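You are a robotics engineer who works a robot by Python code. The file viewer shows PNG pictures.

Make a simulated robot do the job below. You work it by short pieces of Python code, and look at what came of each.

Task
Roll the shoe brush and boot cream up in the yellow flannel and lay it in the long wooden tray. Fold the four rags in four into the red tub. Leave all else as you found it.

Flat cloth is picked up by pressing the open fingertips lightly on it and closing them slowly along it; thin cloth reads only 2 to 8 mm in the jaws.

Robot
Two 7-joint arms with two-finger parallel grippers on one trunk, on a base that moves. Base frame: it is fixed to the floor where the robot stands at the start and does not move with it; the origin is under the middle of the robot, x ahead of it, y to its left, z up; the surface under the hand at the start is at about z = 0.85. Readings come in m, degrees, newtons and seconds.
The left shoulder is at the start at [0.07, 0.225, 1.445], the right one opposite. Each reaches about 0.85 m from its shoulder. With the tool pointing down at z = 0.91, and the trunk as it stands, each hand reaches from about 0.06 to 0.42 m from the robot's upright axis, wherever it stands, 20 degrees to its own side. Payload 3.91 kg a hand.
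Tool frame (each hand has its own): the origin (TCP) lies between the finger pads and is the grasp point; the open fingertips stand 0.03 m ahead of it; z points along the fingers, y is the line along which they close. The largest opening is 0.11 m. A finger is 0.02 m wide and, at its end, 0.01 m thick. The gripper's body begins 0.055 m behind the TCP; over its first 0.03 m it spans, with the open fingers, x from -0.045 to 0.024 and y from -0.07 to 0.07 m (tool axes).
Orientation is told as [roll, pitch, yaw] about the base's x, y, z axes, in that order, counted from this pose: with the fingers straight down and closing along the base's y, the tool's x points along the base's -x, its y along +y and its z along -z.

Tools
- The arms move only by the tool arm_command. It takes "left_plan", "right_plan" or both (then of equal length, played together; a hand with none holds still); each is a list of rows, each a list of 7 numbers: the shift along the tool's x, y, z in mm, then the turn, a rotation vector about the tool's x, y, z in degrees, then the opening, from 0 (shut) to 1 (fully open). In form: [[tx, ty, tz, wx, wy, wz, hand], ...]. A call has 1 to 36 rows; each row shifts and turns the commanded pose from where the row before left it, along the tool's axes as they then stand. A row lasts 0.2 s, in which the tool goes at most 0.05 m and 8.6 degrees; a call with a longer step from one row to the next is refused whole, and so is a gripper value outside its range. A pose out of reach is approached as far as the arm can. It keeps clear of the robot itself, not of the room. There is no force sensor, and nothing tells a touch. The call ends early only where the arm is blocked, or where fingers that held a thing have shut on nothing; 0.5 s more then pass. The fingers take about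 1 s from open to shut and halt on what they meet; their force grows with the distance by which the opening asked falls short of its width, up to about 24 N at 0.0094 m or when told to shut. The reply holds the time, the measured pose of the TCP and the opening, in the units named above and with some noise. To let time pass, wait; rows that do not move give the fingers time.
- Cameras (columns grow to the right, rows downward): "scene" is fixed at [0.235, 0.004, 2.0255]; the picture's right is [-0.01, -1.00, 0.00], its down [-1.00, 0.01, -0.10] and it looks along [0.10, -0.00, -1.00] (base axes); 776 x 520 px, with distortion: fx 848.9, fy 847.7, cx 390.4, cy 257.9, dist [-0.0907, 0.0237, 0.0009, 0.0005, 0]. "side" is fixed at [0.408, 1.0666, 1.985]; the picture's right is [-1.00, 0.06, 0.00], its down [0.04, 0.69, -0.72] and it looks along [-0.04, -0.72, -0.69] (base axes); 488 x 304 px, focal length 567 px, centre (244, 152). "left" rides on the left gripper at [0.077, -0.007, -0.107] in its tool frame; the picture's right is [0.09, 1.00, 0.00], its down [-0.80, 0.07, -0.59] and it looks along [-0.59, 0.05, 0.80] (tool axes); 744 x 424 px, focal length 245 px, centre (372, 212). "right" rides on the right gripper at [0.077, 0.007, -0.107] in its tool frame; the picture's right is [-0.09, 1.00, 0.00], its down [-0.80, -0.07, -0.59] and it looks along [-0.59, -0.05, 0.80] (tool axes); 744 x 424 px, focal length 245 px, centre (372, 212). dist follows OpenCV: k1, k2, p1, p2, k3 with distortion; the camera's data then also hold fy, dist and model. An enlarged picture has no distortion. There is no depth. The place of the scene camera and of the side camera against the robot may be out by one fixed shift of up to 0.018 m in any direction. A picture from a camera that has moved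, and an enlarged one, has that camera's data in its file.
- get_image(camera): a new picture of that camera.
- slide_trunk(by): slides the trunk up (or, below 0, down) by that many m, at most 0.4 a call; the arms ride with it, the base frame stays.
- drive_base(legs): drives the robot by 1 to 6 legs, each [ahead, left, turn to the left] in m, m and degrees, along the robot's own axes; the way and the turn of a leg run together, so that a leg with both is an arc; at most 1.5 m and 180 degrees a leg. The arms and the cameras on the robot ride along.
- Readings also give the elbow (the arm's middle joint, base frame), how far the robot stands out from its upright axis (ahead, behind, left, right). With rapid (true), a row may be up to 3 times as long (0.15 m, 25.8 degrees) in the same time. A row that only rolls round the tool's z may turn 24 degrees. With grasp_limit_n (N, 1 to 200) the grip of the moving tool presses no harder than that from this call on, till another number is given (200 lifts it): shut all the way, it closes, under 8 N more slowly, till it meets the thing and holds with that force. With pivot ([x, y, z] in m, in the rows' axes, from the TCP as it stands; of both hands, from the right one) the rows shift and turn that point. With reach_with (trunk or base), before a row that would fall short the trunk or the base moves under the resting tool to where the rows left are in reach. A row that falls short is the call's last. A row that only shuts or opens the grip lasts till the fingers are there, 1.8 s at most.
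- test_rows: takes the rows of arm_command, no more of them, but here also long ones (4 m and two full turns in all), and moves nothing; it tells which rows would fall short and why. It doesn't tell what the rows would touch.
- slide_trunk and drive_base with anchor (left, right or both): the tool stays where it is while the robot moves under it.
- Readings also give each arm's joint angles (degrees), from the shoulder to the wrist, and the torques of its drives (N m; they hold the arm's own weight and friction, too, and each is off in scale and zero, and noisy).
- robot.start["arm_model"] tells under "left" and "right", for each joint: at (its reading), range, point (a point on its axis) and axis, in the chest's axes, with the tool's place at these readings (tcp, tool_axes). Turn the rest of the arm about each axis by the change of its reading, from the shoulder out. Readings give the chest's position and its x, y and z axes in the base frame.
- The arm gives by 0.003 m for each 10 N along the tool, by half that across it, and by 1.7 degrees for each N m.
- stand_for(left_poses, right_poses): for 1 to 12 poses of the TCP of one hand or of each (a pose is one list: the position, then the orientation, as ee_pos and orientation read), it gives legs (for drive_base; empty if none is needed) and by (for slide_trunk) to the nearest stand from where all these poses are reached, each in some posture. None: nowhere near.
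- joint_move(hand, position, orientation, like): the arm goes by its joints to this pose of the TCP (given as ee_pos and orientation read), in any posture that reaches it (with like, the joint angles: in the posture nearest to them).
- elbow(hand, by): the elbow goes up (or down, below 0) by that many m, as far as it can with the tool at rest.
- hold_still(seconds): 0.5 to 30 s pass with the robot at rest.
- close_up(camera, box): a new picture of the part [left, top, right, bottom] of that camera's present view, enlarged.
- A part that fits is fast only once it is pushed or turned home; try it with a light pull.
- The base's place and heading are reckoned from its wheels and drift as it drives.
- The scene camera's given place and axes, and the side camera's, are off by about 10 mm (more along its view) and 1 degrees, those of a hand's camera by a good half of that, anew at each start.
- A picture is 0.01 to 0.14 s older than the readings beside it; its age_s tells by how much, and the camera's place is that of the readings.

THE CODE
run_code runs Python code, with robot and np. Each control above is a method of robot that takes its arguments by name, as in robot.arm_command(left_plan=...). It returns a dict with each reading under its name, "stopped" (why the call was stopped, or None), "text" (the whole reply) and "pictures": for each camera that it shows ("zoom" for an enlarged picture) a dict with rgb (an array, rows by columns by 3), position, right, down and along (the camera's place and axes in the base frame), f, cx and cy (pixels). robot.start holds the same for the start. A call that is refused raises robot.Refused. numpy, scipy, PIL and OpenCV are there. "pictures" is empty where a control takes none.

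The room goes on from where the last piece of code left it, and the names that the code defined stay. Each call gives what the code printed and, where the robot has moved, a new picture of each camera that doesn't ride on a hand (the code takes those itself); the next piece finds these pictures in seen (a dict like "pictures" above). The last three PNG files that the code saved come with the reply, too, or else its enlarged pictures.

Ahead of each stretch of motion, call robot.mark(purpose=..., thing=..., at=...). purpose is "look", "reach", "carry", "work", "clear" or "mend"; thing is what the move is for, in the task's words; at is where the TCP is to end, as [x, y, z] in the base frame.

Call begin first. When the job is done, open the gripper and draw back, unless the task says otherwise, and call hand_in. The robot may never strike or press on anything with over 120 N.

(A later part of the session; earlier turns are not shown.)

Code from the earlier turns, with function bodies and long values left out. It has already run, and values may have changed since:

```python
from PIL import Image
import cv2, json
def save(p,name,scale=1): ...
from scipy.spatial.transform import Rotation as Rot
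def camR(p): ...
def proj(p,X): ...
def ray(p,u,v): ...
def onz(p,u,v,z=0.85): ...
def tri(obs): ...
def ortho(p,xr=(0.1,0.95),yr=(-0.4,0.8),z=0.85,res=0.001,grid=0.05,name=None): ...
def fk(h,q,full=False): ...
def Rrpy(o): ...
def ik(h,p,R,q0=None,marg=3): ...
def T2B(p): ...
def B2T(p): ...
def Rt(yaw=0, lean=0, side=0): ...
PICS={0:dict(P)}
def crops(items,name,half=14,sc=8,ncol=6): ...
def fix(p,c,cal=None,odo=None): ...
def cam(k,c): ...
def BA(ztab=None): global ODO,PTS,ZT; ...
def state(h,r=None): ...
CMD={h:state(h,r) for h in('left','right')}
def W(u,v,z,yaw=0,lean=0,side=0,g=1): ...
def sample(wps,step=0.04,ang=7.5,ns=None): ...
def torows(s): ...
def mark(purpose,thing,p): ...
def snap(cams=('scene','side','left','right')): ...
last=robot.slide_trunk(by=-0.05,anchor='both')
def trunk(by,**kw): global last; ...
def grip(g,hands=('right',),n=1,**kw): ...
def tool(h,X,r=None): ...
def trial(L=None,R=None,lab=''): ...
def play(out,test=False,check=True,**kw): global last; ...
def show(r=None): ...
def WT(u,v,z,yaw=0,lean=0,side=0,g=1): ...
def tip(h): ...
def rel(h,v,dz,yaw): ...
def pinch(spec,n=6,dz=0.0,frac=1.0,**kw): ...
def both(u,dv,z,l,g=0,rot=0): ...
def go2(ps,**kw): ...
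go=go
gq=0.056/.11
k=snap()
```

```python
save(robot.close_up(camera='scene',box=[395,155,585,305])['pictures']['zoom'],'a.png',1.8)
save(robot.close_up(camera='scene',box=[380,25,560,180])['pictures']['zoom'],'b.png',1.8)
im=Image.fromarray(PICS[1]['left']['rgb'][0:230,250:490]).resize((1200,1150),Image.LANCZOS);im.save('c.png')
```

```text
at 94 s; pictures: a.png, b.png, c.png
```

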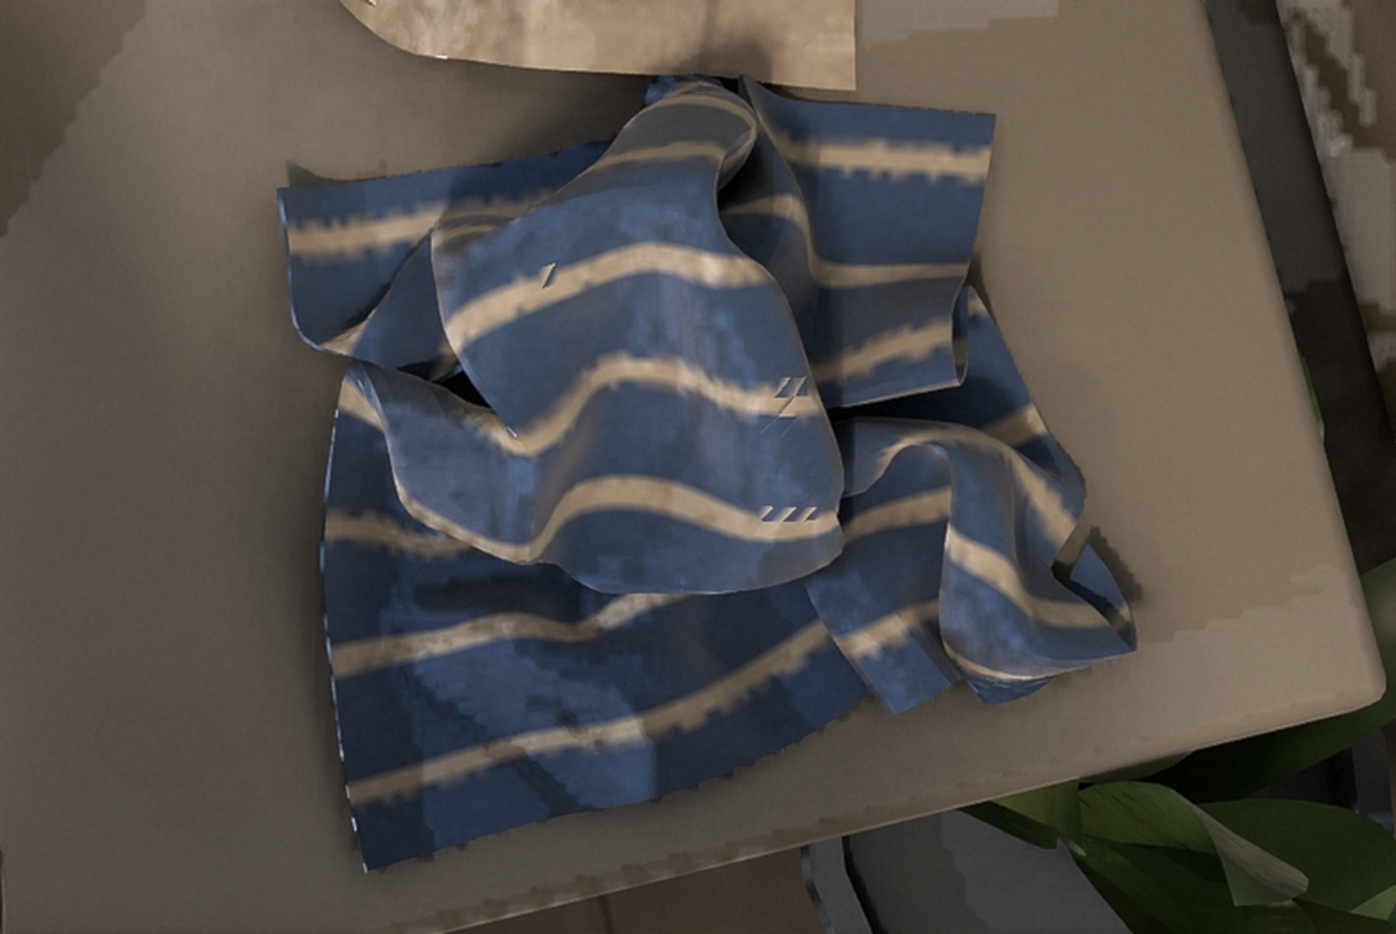

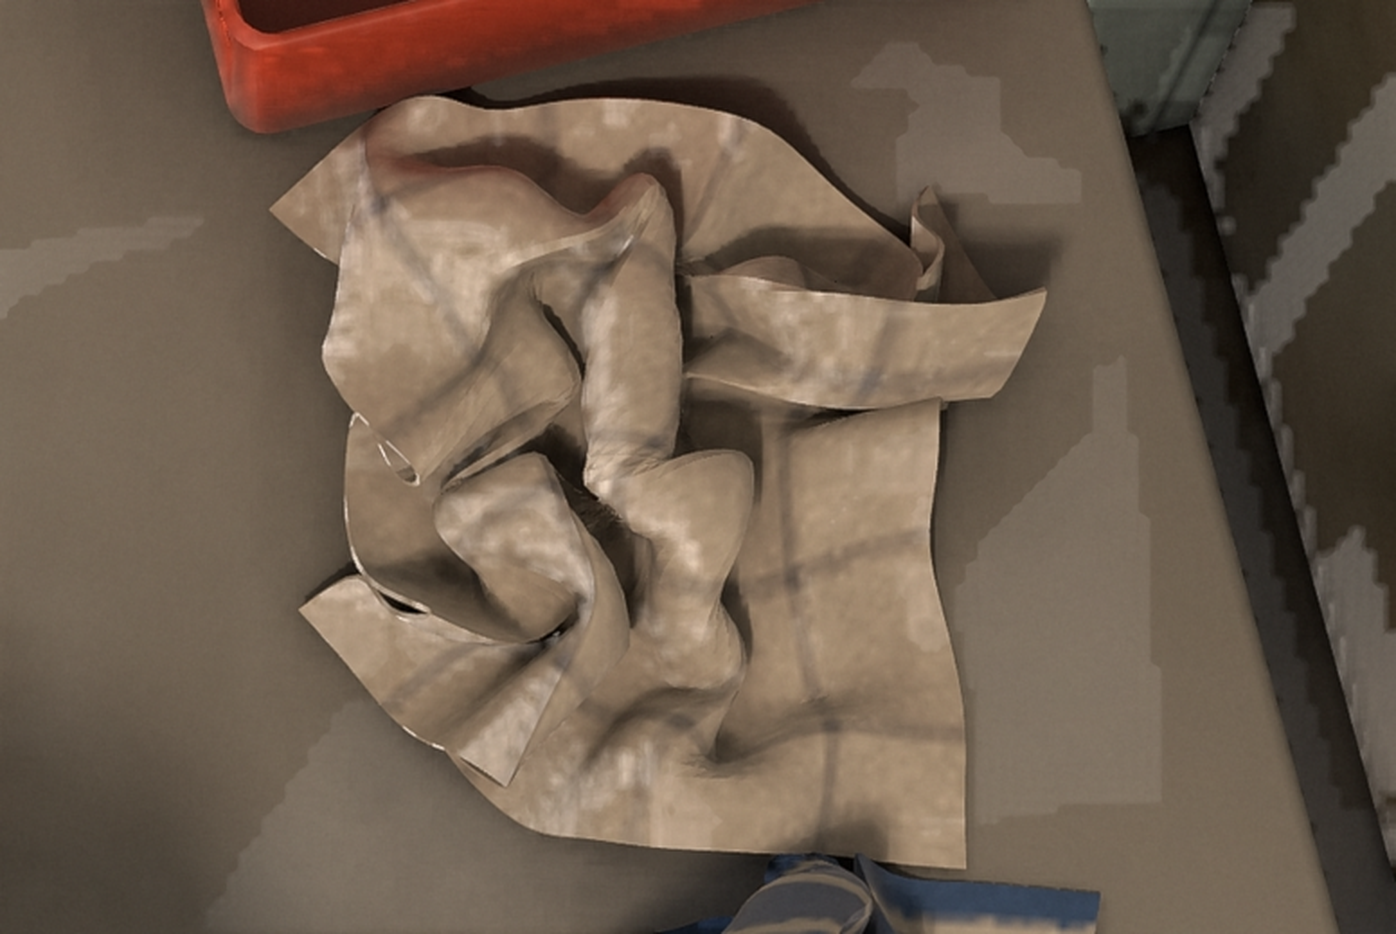

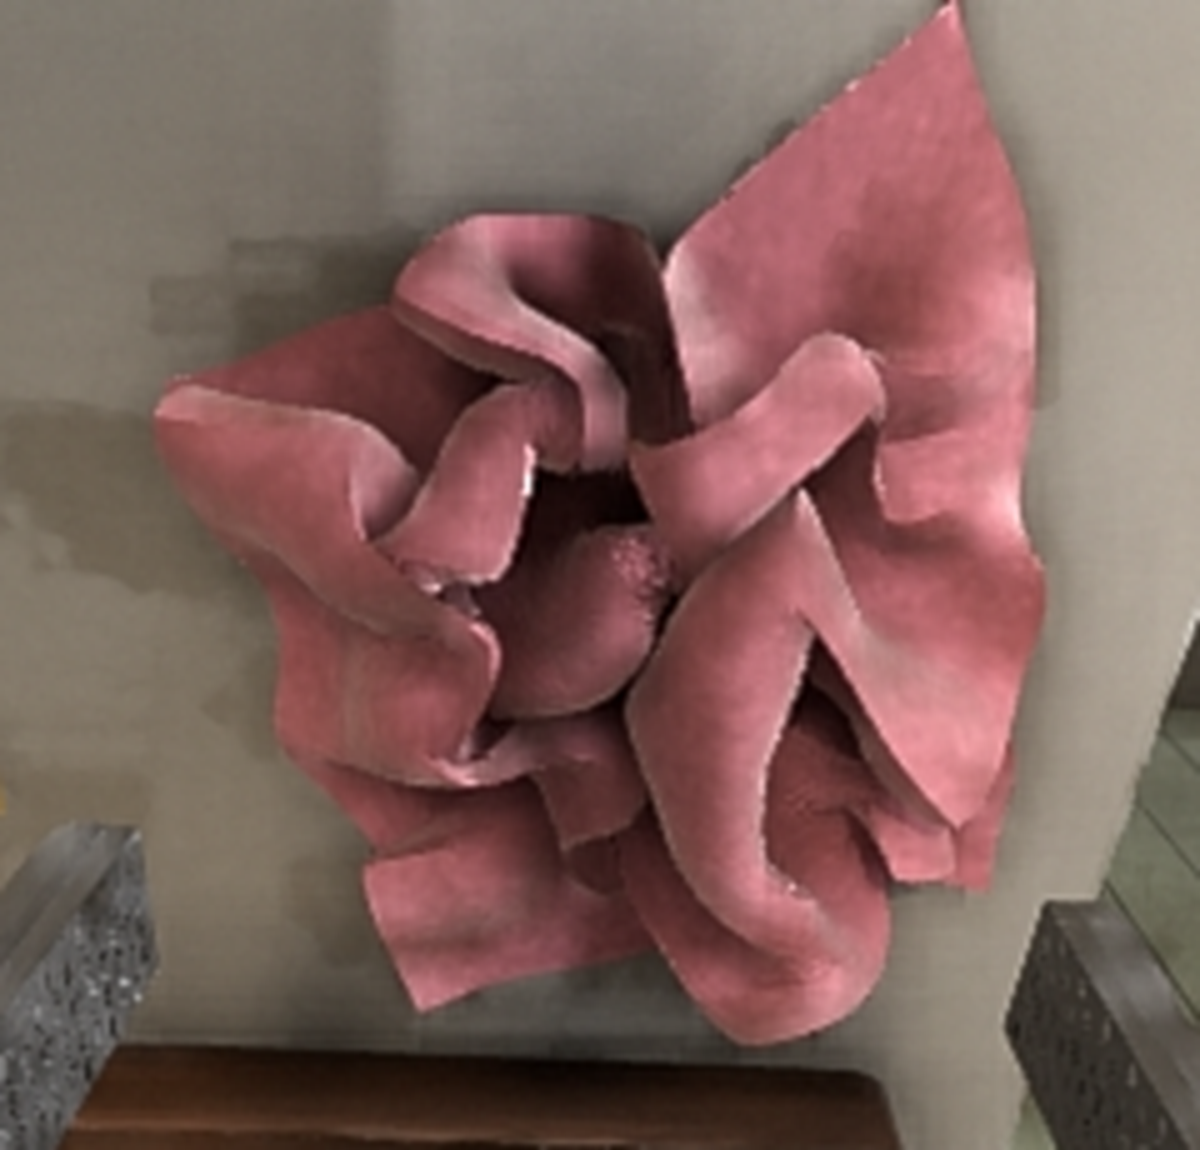

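```python
z=fix(robot.close_up(camera='scene',box=[0,110,120,280])['pictures']['zoom'],'scene')
kw=dict(xr=(0.42,0.68),yr=(0.30,0.56),z=0.853,res=0.0004,grid=0.02)
a=ortho(z,**kw);b=ortho(cam(1,'left'),**kw);c=ortho(cam(19,'left'),**kw);d=ortho(cam(17,'left'),**kw)
Image.fromarray(np.vstack([np.hstack([a,b]),np.hstack([c,d])])).save('a.png')
for cz in (1.22,1.26,1.3,1.35):
    print(cz,[ (round(e),q.round().astype(int).tolist()) for q,e in [ik('right',np.array([0.525,0.36,0.881])-[-0.002,vb,cz],Rt(y)) for y,vb in ((90,.185),(90,.28))]])
```

```text
1.22 [(48, [32, -20, -40, 67, -9, -93, -38]), (0, [33, -20, -27, 67, -2, -105, -55])]
1.26 [(32, [65, -20, -64, 32, -75, -40, 37]), (0, [33, -20, -22, 61, -24, -99, -38])]
1.3 [(32, [51, -20, -44, 35, -59, -63, 13]), (0, [33, -18, -24, 55, -24, -93, -36])]
1.35 [(35, [44, -20, -43, 35, -42, -64, -5]), (0, [35, -18, -27, 46, -21, -84, -37])]
at 94 s; pictures: a.png
```

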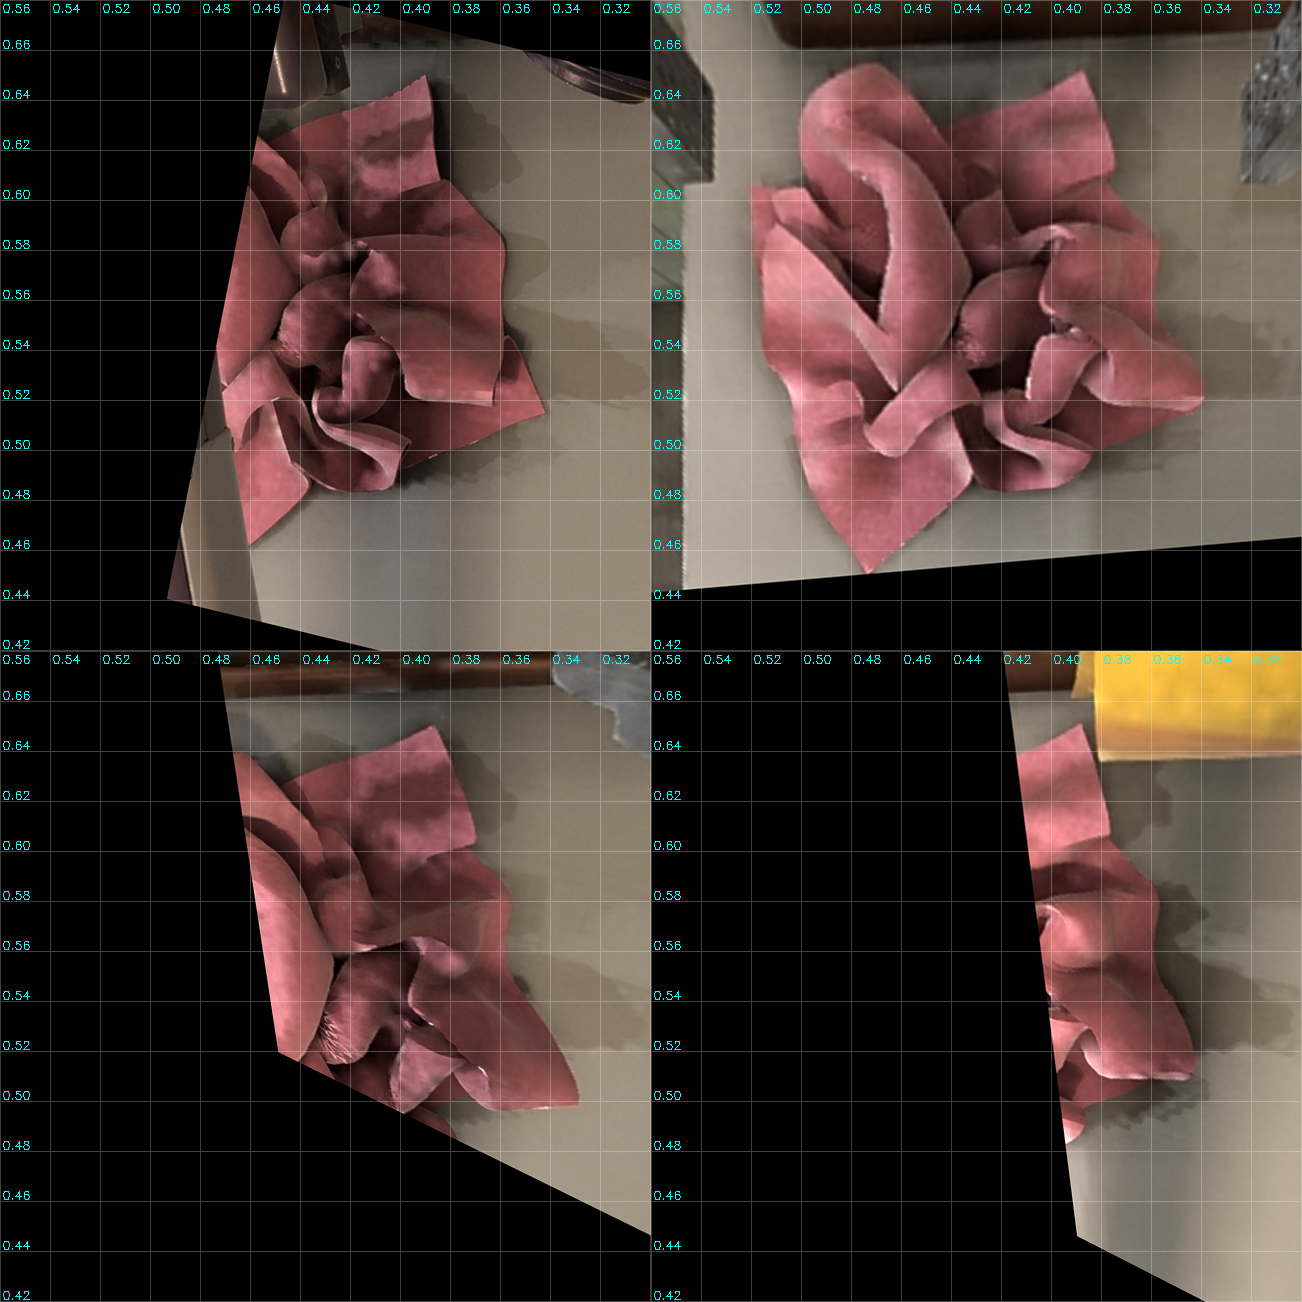

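```python
def WH(u,v,z,head,tilt=0,rel=0,g=1):
    """fingertips at u,v,z; fingers tilted by `tilt` toward heading `head`; yaw = head+rel"""
    R=Rot.from_euler('z',head,degrees=True).as_matrix()@Rot.from_euler('y',-tilt,degrees=True).as_matrix()@Rot.from_euler('z',rel,degrees=True).as_matrix()
    s,l,y=Rot.from_matrix(R).as_euler('XYZ',degrees=True)
    y+=360*np.round((head+rel-y)/360)
    return WT(u,v,z,y,-l,s,g)
for cz in (1.35,1.38,1.40):
    o=[]
    for h,w in (('right',WH(0.53,0.365,0.856,67,25)),('right',WH(0.53,0.365,0.856,67,15)),('left',WH(0.6286,0.398,0.851,-27)),('left',WH(0.69,0.43,0.97,0,15,-15))):
        q,e=ik(h,w[:3]-[-0.002,0.185,cz],Rt(*w[3:6]));o.append((round(e),q.round().astype(int).tolist()))
    print(cz,o)
gp=0.032/.11
tL=WH(0.6286,0.398,0.851,-27,g=gp)
mark('reach','pink rag',tL)
trunk(0.165,anchor='both')
go(L=[WH(0.645,0.392,0.93,0,10,-50,g=0.4),WH(0.6286,0.398,0.885,-27,g=gp)],R=[WH(0.57,0.2,0.95,40,25,40,g=0.4),WH(0.47,0.22,0.93,67,25,g=gp)],step=0.035)
k=snap();save(PICS[k]['right'],'a.png',1.5);save(PICS[k]['left'],'b.png',1.5)
```

```text
1.35 [(0, [28, -20, -25, 50, -22, -61, -15]), (2, [47, -20, -43, 29, -44, -53, 19]), (0, [41, 0, -1, 42, -9, -83, -18]), (0, [41, 2, 2, 59, -7, -85, -11])]
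1.38 [(0, [30, -20, -26, 42, -21, -55, -16]), (8, [45, -20, -43, 28, -37, -50, 13]), (0, [43, 0, -2, 32, -7, -76, -19]), (0, [40, 2, 2, 55, -6, -81, -11])]
1.4 [(0, [33, -20, -28, 35, -21, -50, -14]), (13, [43, -20, -44, 26, -33, -47, 10]), (0, [47, 0, -2, 23, -5, -70, -20]), (0, [40, 2, 2, 52, -6, -78, -11])]
l [0.6653 0.3795 0.9869] [-88.4  28.3  -0. ] w 0.0562 err [ 0.4 -0.5  0.4] q [26, 3, -6, 74, -9, -71, -74] tq [16.32, -0.65, 1.05, 9.59]
r [0.6668 0.2177 0.9862] [91.8 28.2 -0. ] w 0.0562 err [-1.6  0.7 -0.3] q [48, -6, -44, 49, -23, -64, -28] tq [21.37, -5.3, 3.93, 7.43]
t 97.4 chest z 1.3787 
l [0.6289 0.3974 0.9153] [-27.2  -0.    0.1] w 0.032 err [ 0.3 -0.6  0.3] q [39, -2, -1, 46, 17, -84, -41] tq [19.1, -0.38, 0.01, 8.54]
r [0.4639 0.2083 0.9576] [69.1  9.4 23.3] w 0.032 err [-1.2 -0.   0.4] q [12, -9, -10, 86, -72, -75, 16] tq [13.38, -5.56, 0.23, 6.94]
t 101.5 chest z 1.3789 
snap 20
at 101 s; pictures: scene, side, a.png, b.png
```

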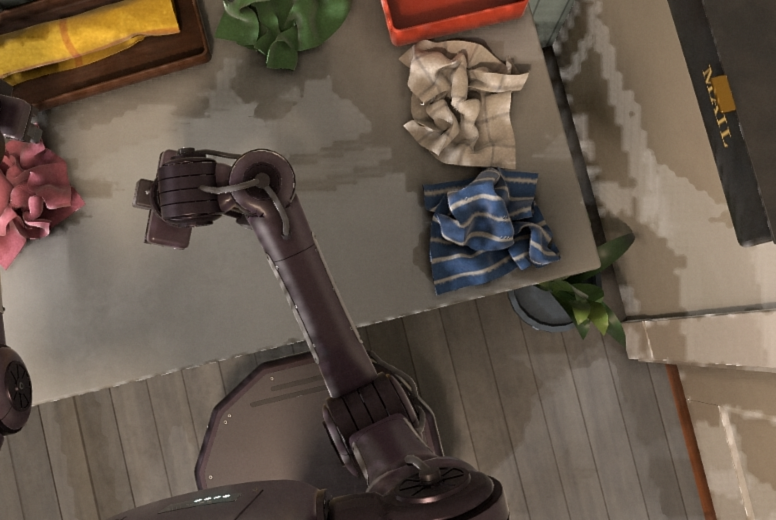

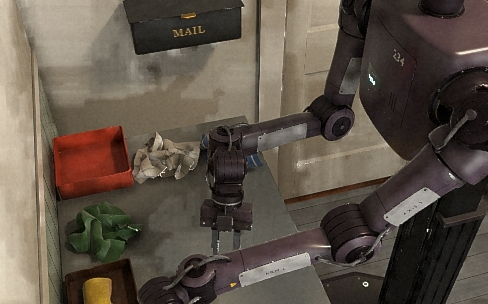

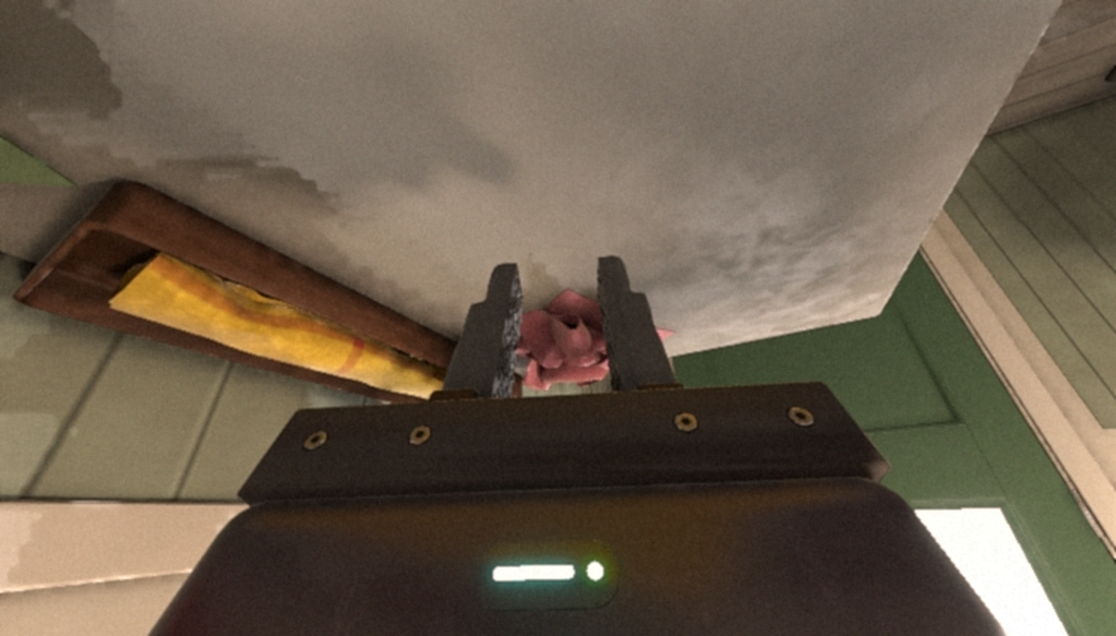

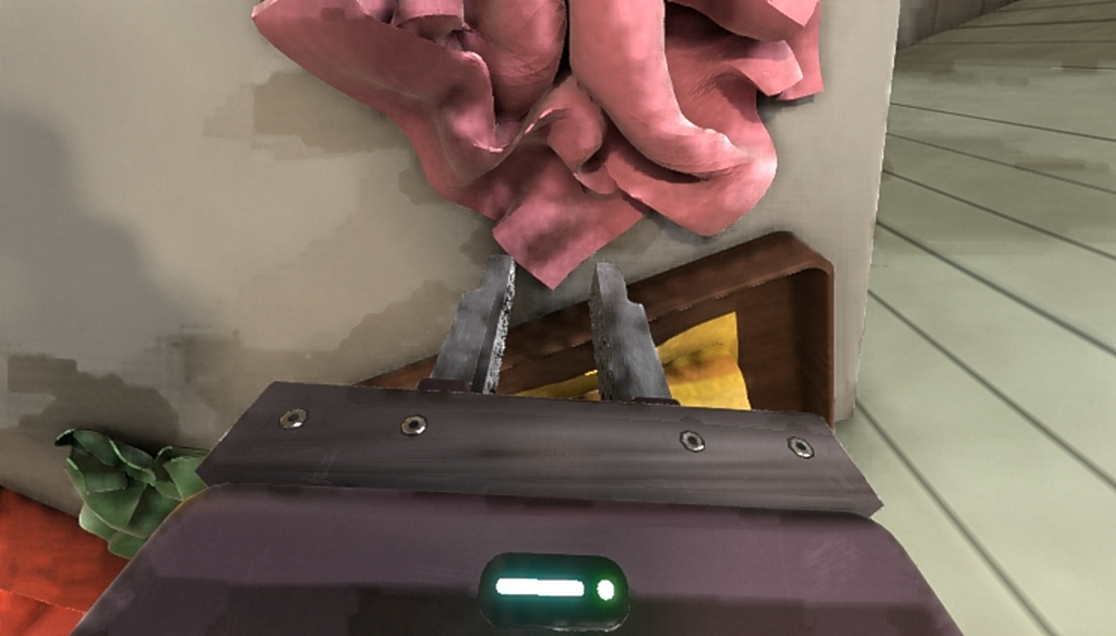

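```python
def foot(w):
    R=Rt(*w[3:6]);o=w[6]*0.055;out=[]
    for sg in(-1,1):
        out.append(np.array([w[:3]+R@[x,sg*y,0.03] for x,y in((-.01,o),(.01,o),(.01,o+.01),(-.01,o+.01))]))
    return out
def local(p,c,half=0.07,z=0.853,res=0.00025,ws=(),name=None,grid=0.02):
    xr=(c[0]-half,c[0]+half);yr=(c[1]-half,c[1]+half)
    im=ortho(p,xr,yr,z,res,grid);n=int(2*half/res)-1
    for w in ws:
        for f in foot(w):
            cv2.polylines(im,[np.array([[(yr[1]-q[1])/res,(xr[1]-q[0])/res] for q in f]).round().astype(np.int32)],True,(0,255,0),1)
    im=im[:n,:n]
    if name: Image.fromarray(im).save(name)
    return im
def hs(ims,name): Image.fromarray(np.hstack(ims)).save(name)
hs([local(cam(20,'left'),tL,ws=[tL]),local(cam(19,'left'),tL,ws=[tL])],'a.png')
```

```text
at 101 s; pictures: a.png
```

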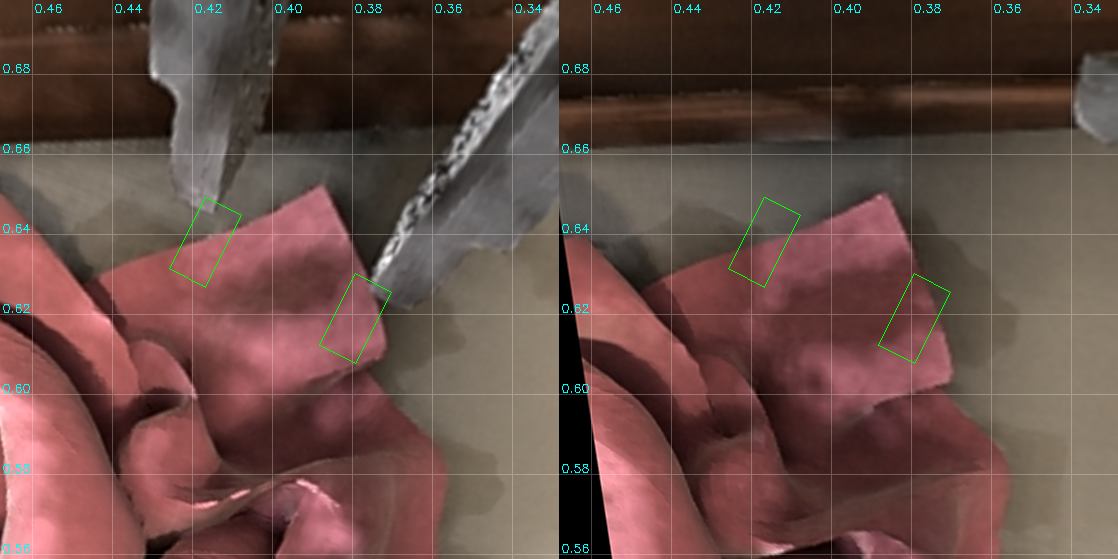

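```python
gp=0.030/.11
go(L=[WH(0.6315,0.398,0.858,-27,g=gp),WH(0.6315,0.398,0.8508,-27,g=gp)],step=[0.014,0.004])
def pinch(hands,n=5,**kw):
    out={}
    for h in hands:
        a=CMD[h].copy();s=[a]
        for i in range(1,n+3):
            b=a.copy();b[6]=a[6]*max(0,1-i/n);b[2]-=0.0002*min(i,2)/2
            s.append(b)
        out[h]=np.array(s)
    play(out,**kw)
pinch(['left'])
k=snap();save(robot.close_up(camera='left',box=[220,40,540,280])['pictures']['zoom'],'b.png',1.5)
```

```text
l [0.6324 0.3976 0.8824] [-27.2   0.4  -0. ] w 0.0293 err [ 0.9 -0.4  1.6] q [42, -3, 2, 36, 14, -77, -40] tq [18.15, -0.71, 0.04, 7.32]
r [0.4637 0.2091 0.9579] [69.1  9.4 23.3] w 0.032 err [-1.3  0.7  0.7] q [12, -9, -10, 86, -71, -75, 16] tq [13.3, -5.81, 0.23, 6.94]
t 102.6 chest z 1.379 
l [0.6325 0.3982 0.8814] [-27.2   0.2   0.1] w 0.0 err [1.  0.2 0.8] q [43, -3, 2, 35, 14, -77, -40] tq [18.18, -0.53, -0.24, 7.91]
r [0.464  0.209  0.9578] [69.1  9.4 23.3] w 0.032 err [-1.   0.7  0.6] q [12, -9, -10, 86, -71, -75, 16] tq [12.79, -6.32, 0.22, 7.27]
t 120.4 chest z 1.3789 
snap 21
at 120 s; pictures: scene, side, b.png
```

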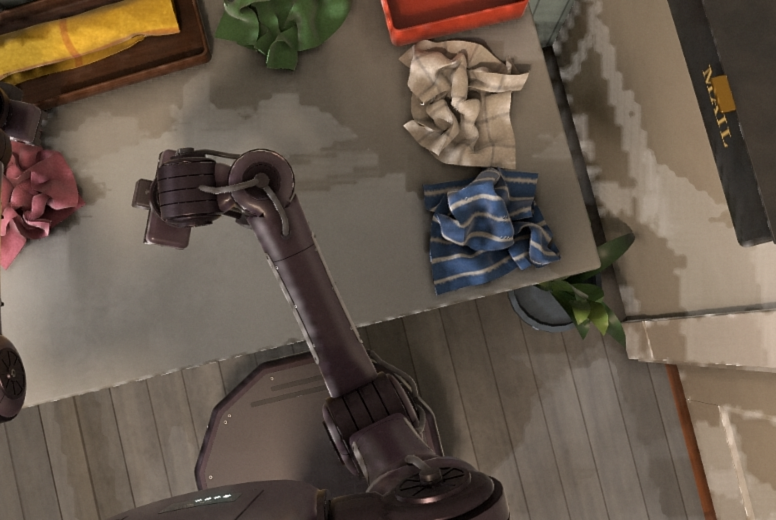

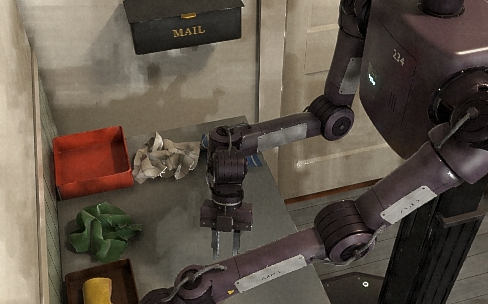

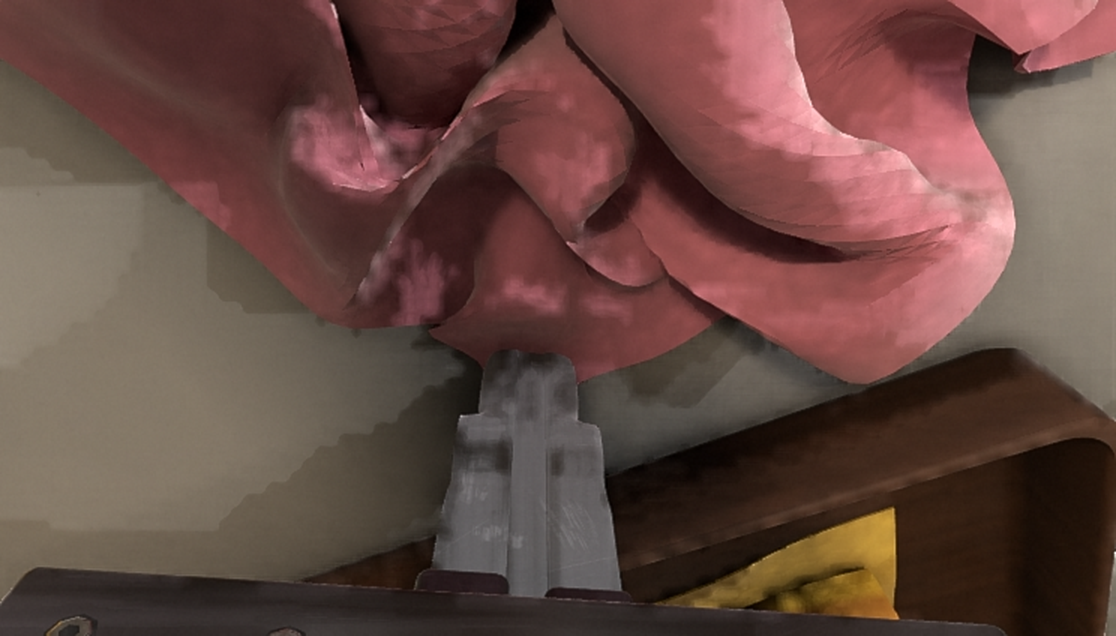

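```python
save(robot.close_up(camera='right',box=[320,170,460,280])['pictures']['zoom'],'a.png',1.5)
z=fix(robot.close_up(camera='scene',box=[0,90,110,200])['pictures']['zoom'],'scene')
hs([local(cam(21,'left'),tL),local(z,tL)],'b.png')
```

```text
at 120 s; pictures: a.png, b.png
```

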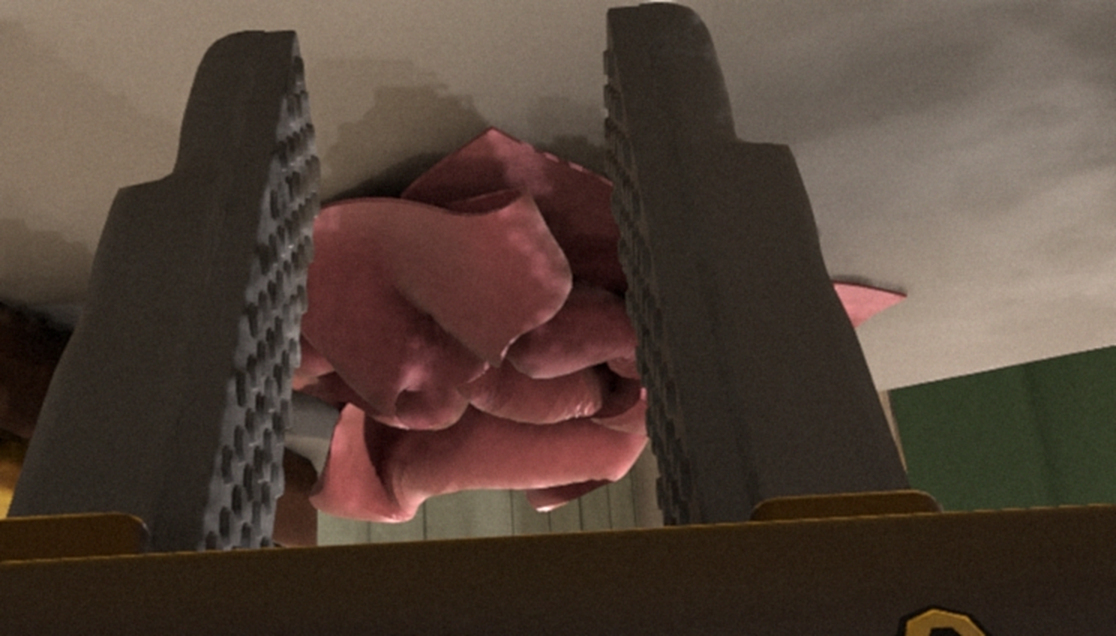

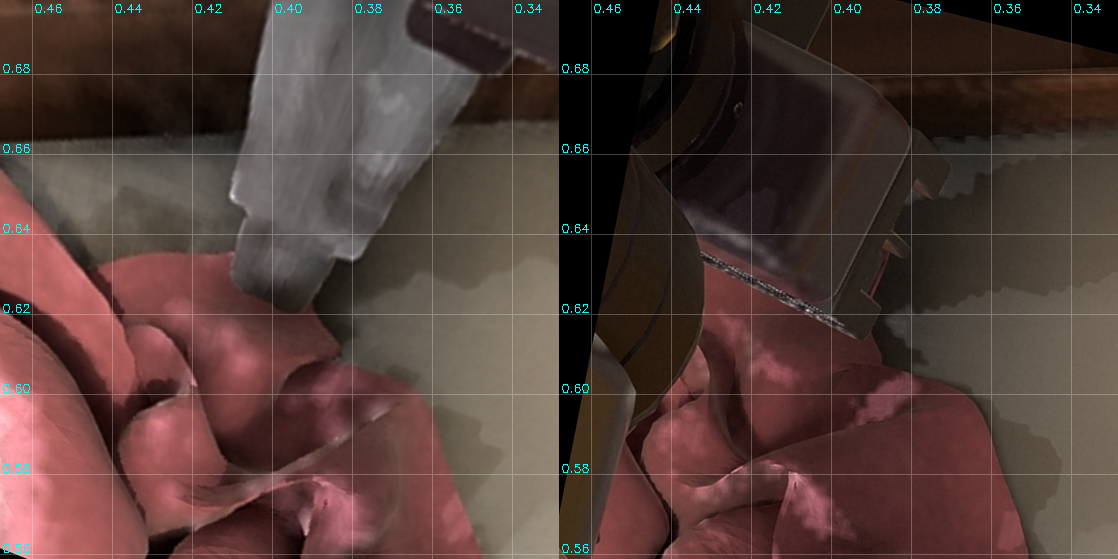

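```python
mark('mend','pink rag',WH(0.625,0.405,0.851,-27))
go(L=[WH(0.634,0.398,0.872,-27,g=0)],step=0.011)
k=snap();save(robot.close_up(camera='left',box=[220,40,540,280])['pictures']['zoom'],'b.png',1.5)
```

```text
l [0.6338 0.3977 0.9028] [-27.2   0.2   0.1] w 0.0 err [-0.2 -0.3  0.8] q [41, -3, 0, 40, 15, -81, -40] tq [19.58, -0.93, -0.23, 8.52]
r [0.4642 0.209  0.9578] [69.1  9.4 23.3] w 0.032 err [-0.8  0.7  0.6] q [12, -9, -10, 86, -71, -75, 16] tq [13.27, -5.84, 0.3, 6.95]
t 121.3 chest z 1.3789 
snap 22
at 121 s; pictures: scene, side, b.png
```

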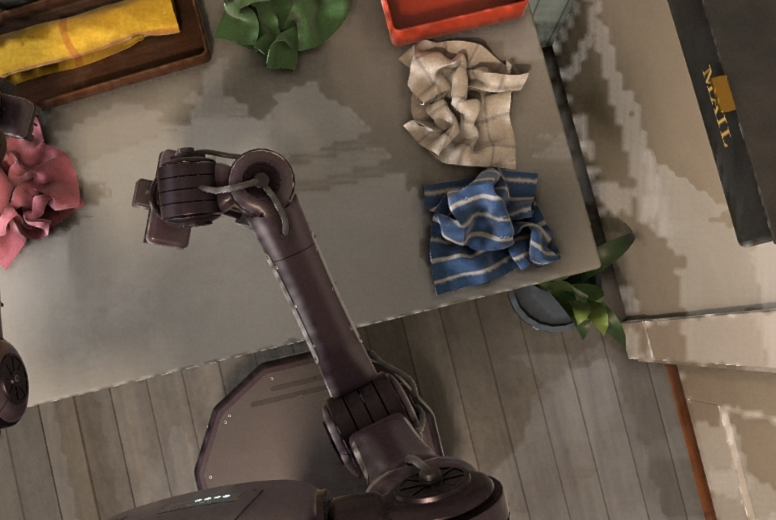

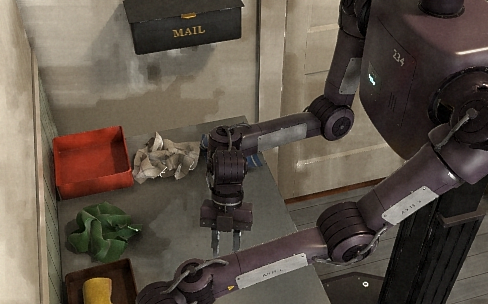

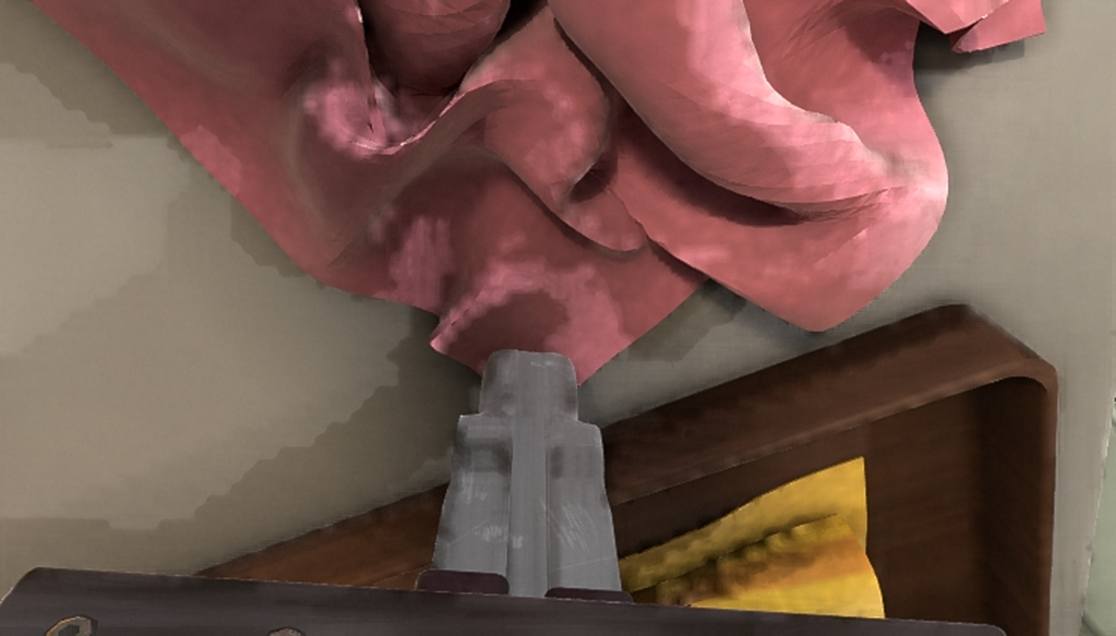

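```python
gp=0.038/.11
tL=WH(0.621,0.404,0.8505,-27,g=gp)
go(L=[WH(0.621,0.404,0.875,-27,g=gp)],ns=[3])
k=snap();hs([local(cam(k,'left'),tL,ws=[tL]),local(cam(22,'left'),tL,ws=[tL])],'a.png')
```

```text
l [0.6208 0.4044 0.9057] [-27.2   0.    0.1] w 0.0378 err [-0.2  0.4  0.7] q [37, -2, 0, 47, 16, -84, -41] tq [18.73, -1.07, -0.31, 8.4]
r [0.4643 0.209  0.9577] [69.1  9.4 23.3] w 0.032 err [-0.7  0.7  0.5] q [12, -9, -10, 86, -71, -75, 16] tq [13.22, -5.88, 0.12, 7.28]
t 122.4 chest z 1.3789 
snap 23
at 122 s; pictures: scene, side, a.png
```

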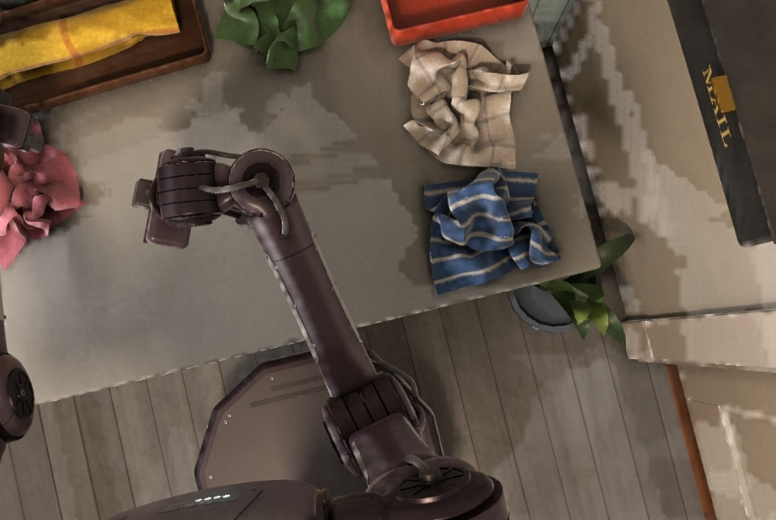

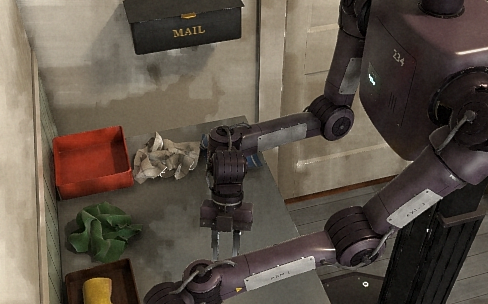

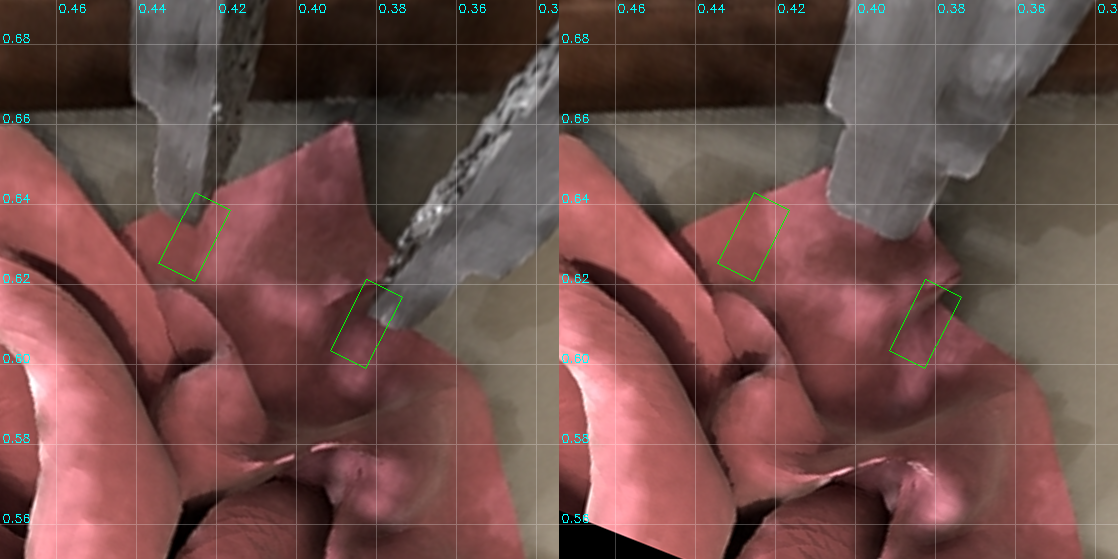

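```python
def pinch(hands,n=4,**kw):
    out={}
    for h in hands:
        a=CMD[h].copy();s=[a]
        for i in range(1,n+1):
            b=a.copy();b[6]=a[6]*max(0,1-i/n)
            s.append(b)
        out[h]=np.array(s)
    play(out,**kw)
go(L=[WH(0.627,0.402,0.858,-27,g=gp),WH(0.627,0.402,0.8495,-27,g=gp)],step=[0.01,0.0045])
pinch(['left'])
k=snap();save(robot.close_up(camera='left',box=[220,40,540,280])['pictures']['zoom'],'b.png',1.5)
```

```text
l [0.6272 0.4018 0.8813] [-27.2   0.1   0. ] w 0.0378 err [ 0.2 -0.2  1.8] q [41, -3, 2, 38, 14, -78, -40] tq [18.01, -0.85, -0.38, 7.44]
r [0.4638 0.2089 0.9579] [69.1  9.4 23.3] w 0.032 err [-1.2  0.6  0.7] q [12, -9, -10, 86, -71, -75, 16] tq [13.53, -5.88, 0.21, 6.95]
t 123.4 chest z 1.379 
l [0.6284 0.4018 0.8814] [-27.1   0.1   0.3] w 0.002 err [ 1.4 -0.2  1.9] q [41, -2, 1, 37, 14, -78, -40] tq [17.46, -0.4, -0.26, 7.78]
r [0.4642 0.2087 0.9578] [69.1  9.4 23.3] w 0.032 err [-0.9  0.4  0.6] q [12, -9, -10, 86, -71, -75, 16] tq [12.68, -6.35, 0.26, 7.29]
t 126.2 chest z 1.3789 
snap 24
at 126 s; pictures: scene, side, b.png
```

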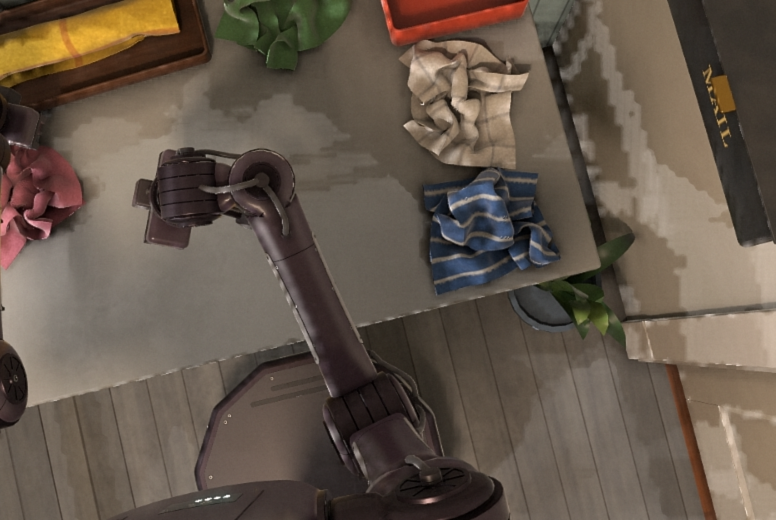

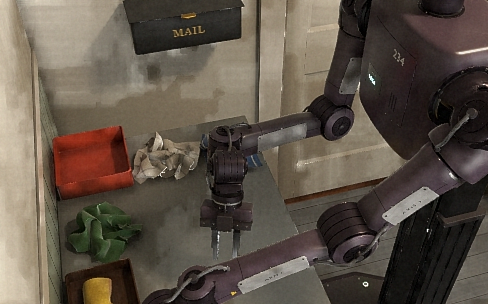

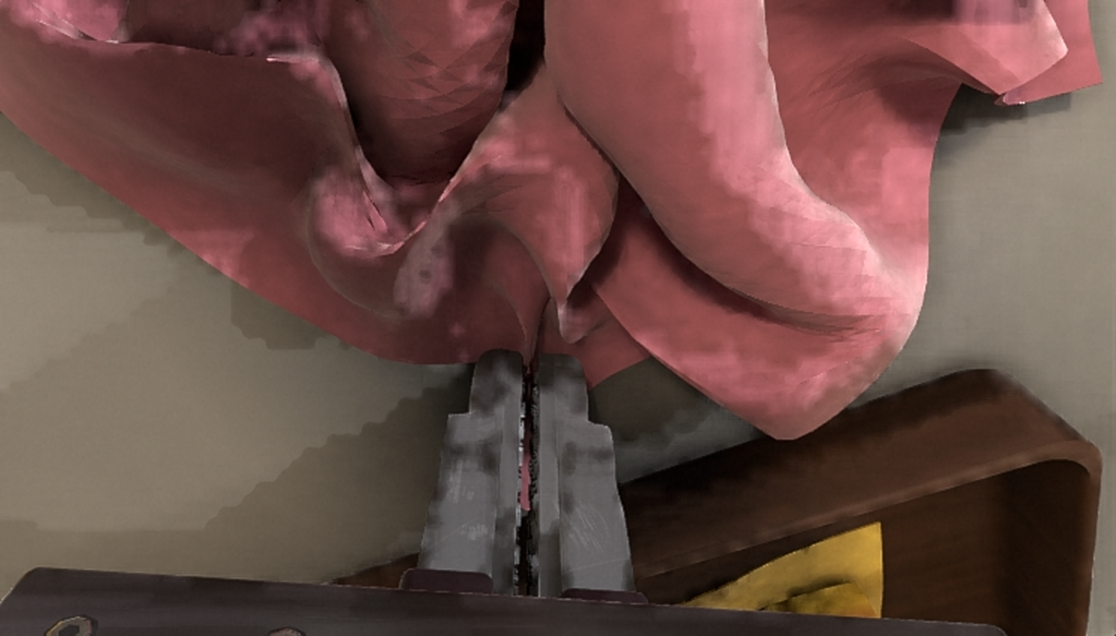

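```python
tL=WH(0.685,0.42,0.96,0,15,-27,g=0)
mark('work','pink rag',tL)
go(L=[WH(0.638,0.403,0.895,0,4,-27,g=0),tL],step=0.016)
k=snap();save(PICS[k]['left'],'b.png',1.5)
z=fix(robot.close_up(camera='scene',box=[0,110,130,280])['pictures']['zoom'],'scene')
hs([local(z,(0.54,0.40),0.11,res=0.0003),local(cam(k,'left'),(0.54,0.40),0.11,res=0.0003)],'a.png')
save(robot.close_up(camera='right',box=[320,170,460,280])['pictures']['zoom'],'c.png',1.2)
```

```text
l [0.6773 0.4191 0.989 ] [-27.   15.3  -0.1] w 0.002 err [ 0.  -0.9  0. ] q [38, -2, 2, 59, 14, -81, -42] tq [19.4, 0.4, -0.01, 8.89]
r [0.4643 0.209  0.9577] [69.1  9.4 23.3] w 0.032 err [-0.7  0.7  0.5] q [12, -9, -10, 86, -71, -75, 16] tq [12.93, -6.45, 0.33, 7.27]
t 128.9 chest z 1.3789 
snap 25
at 129 s; pictures: scene, side, b.png, a.png, c.png
```

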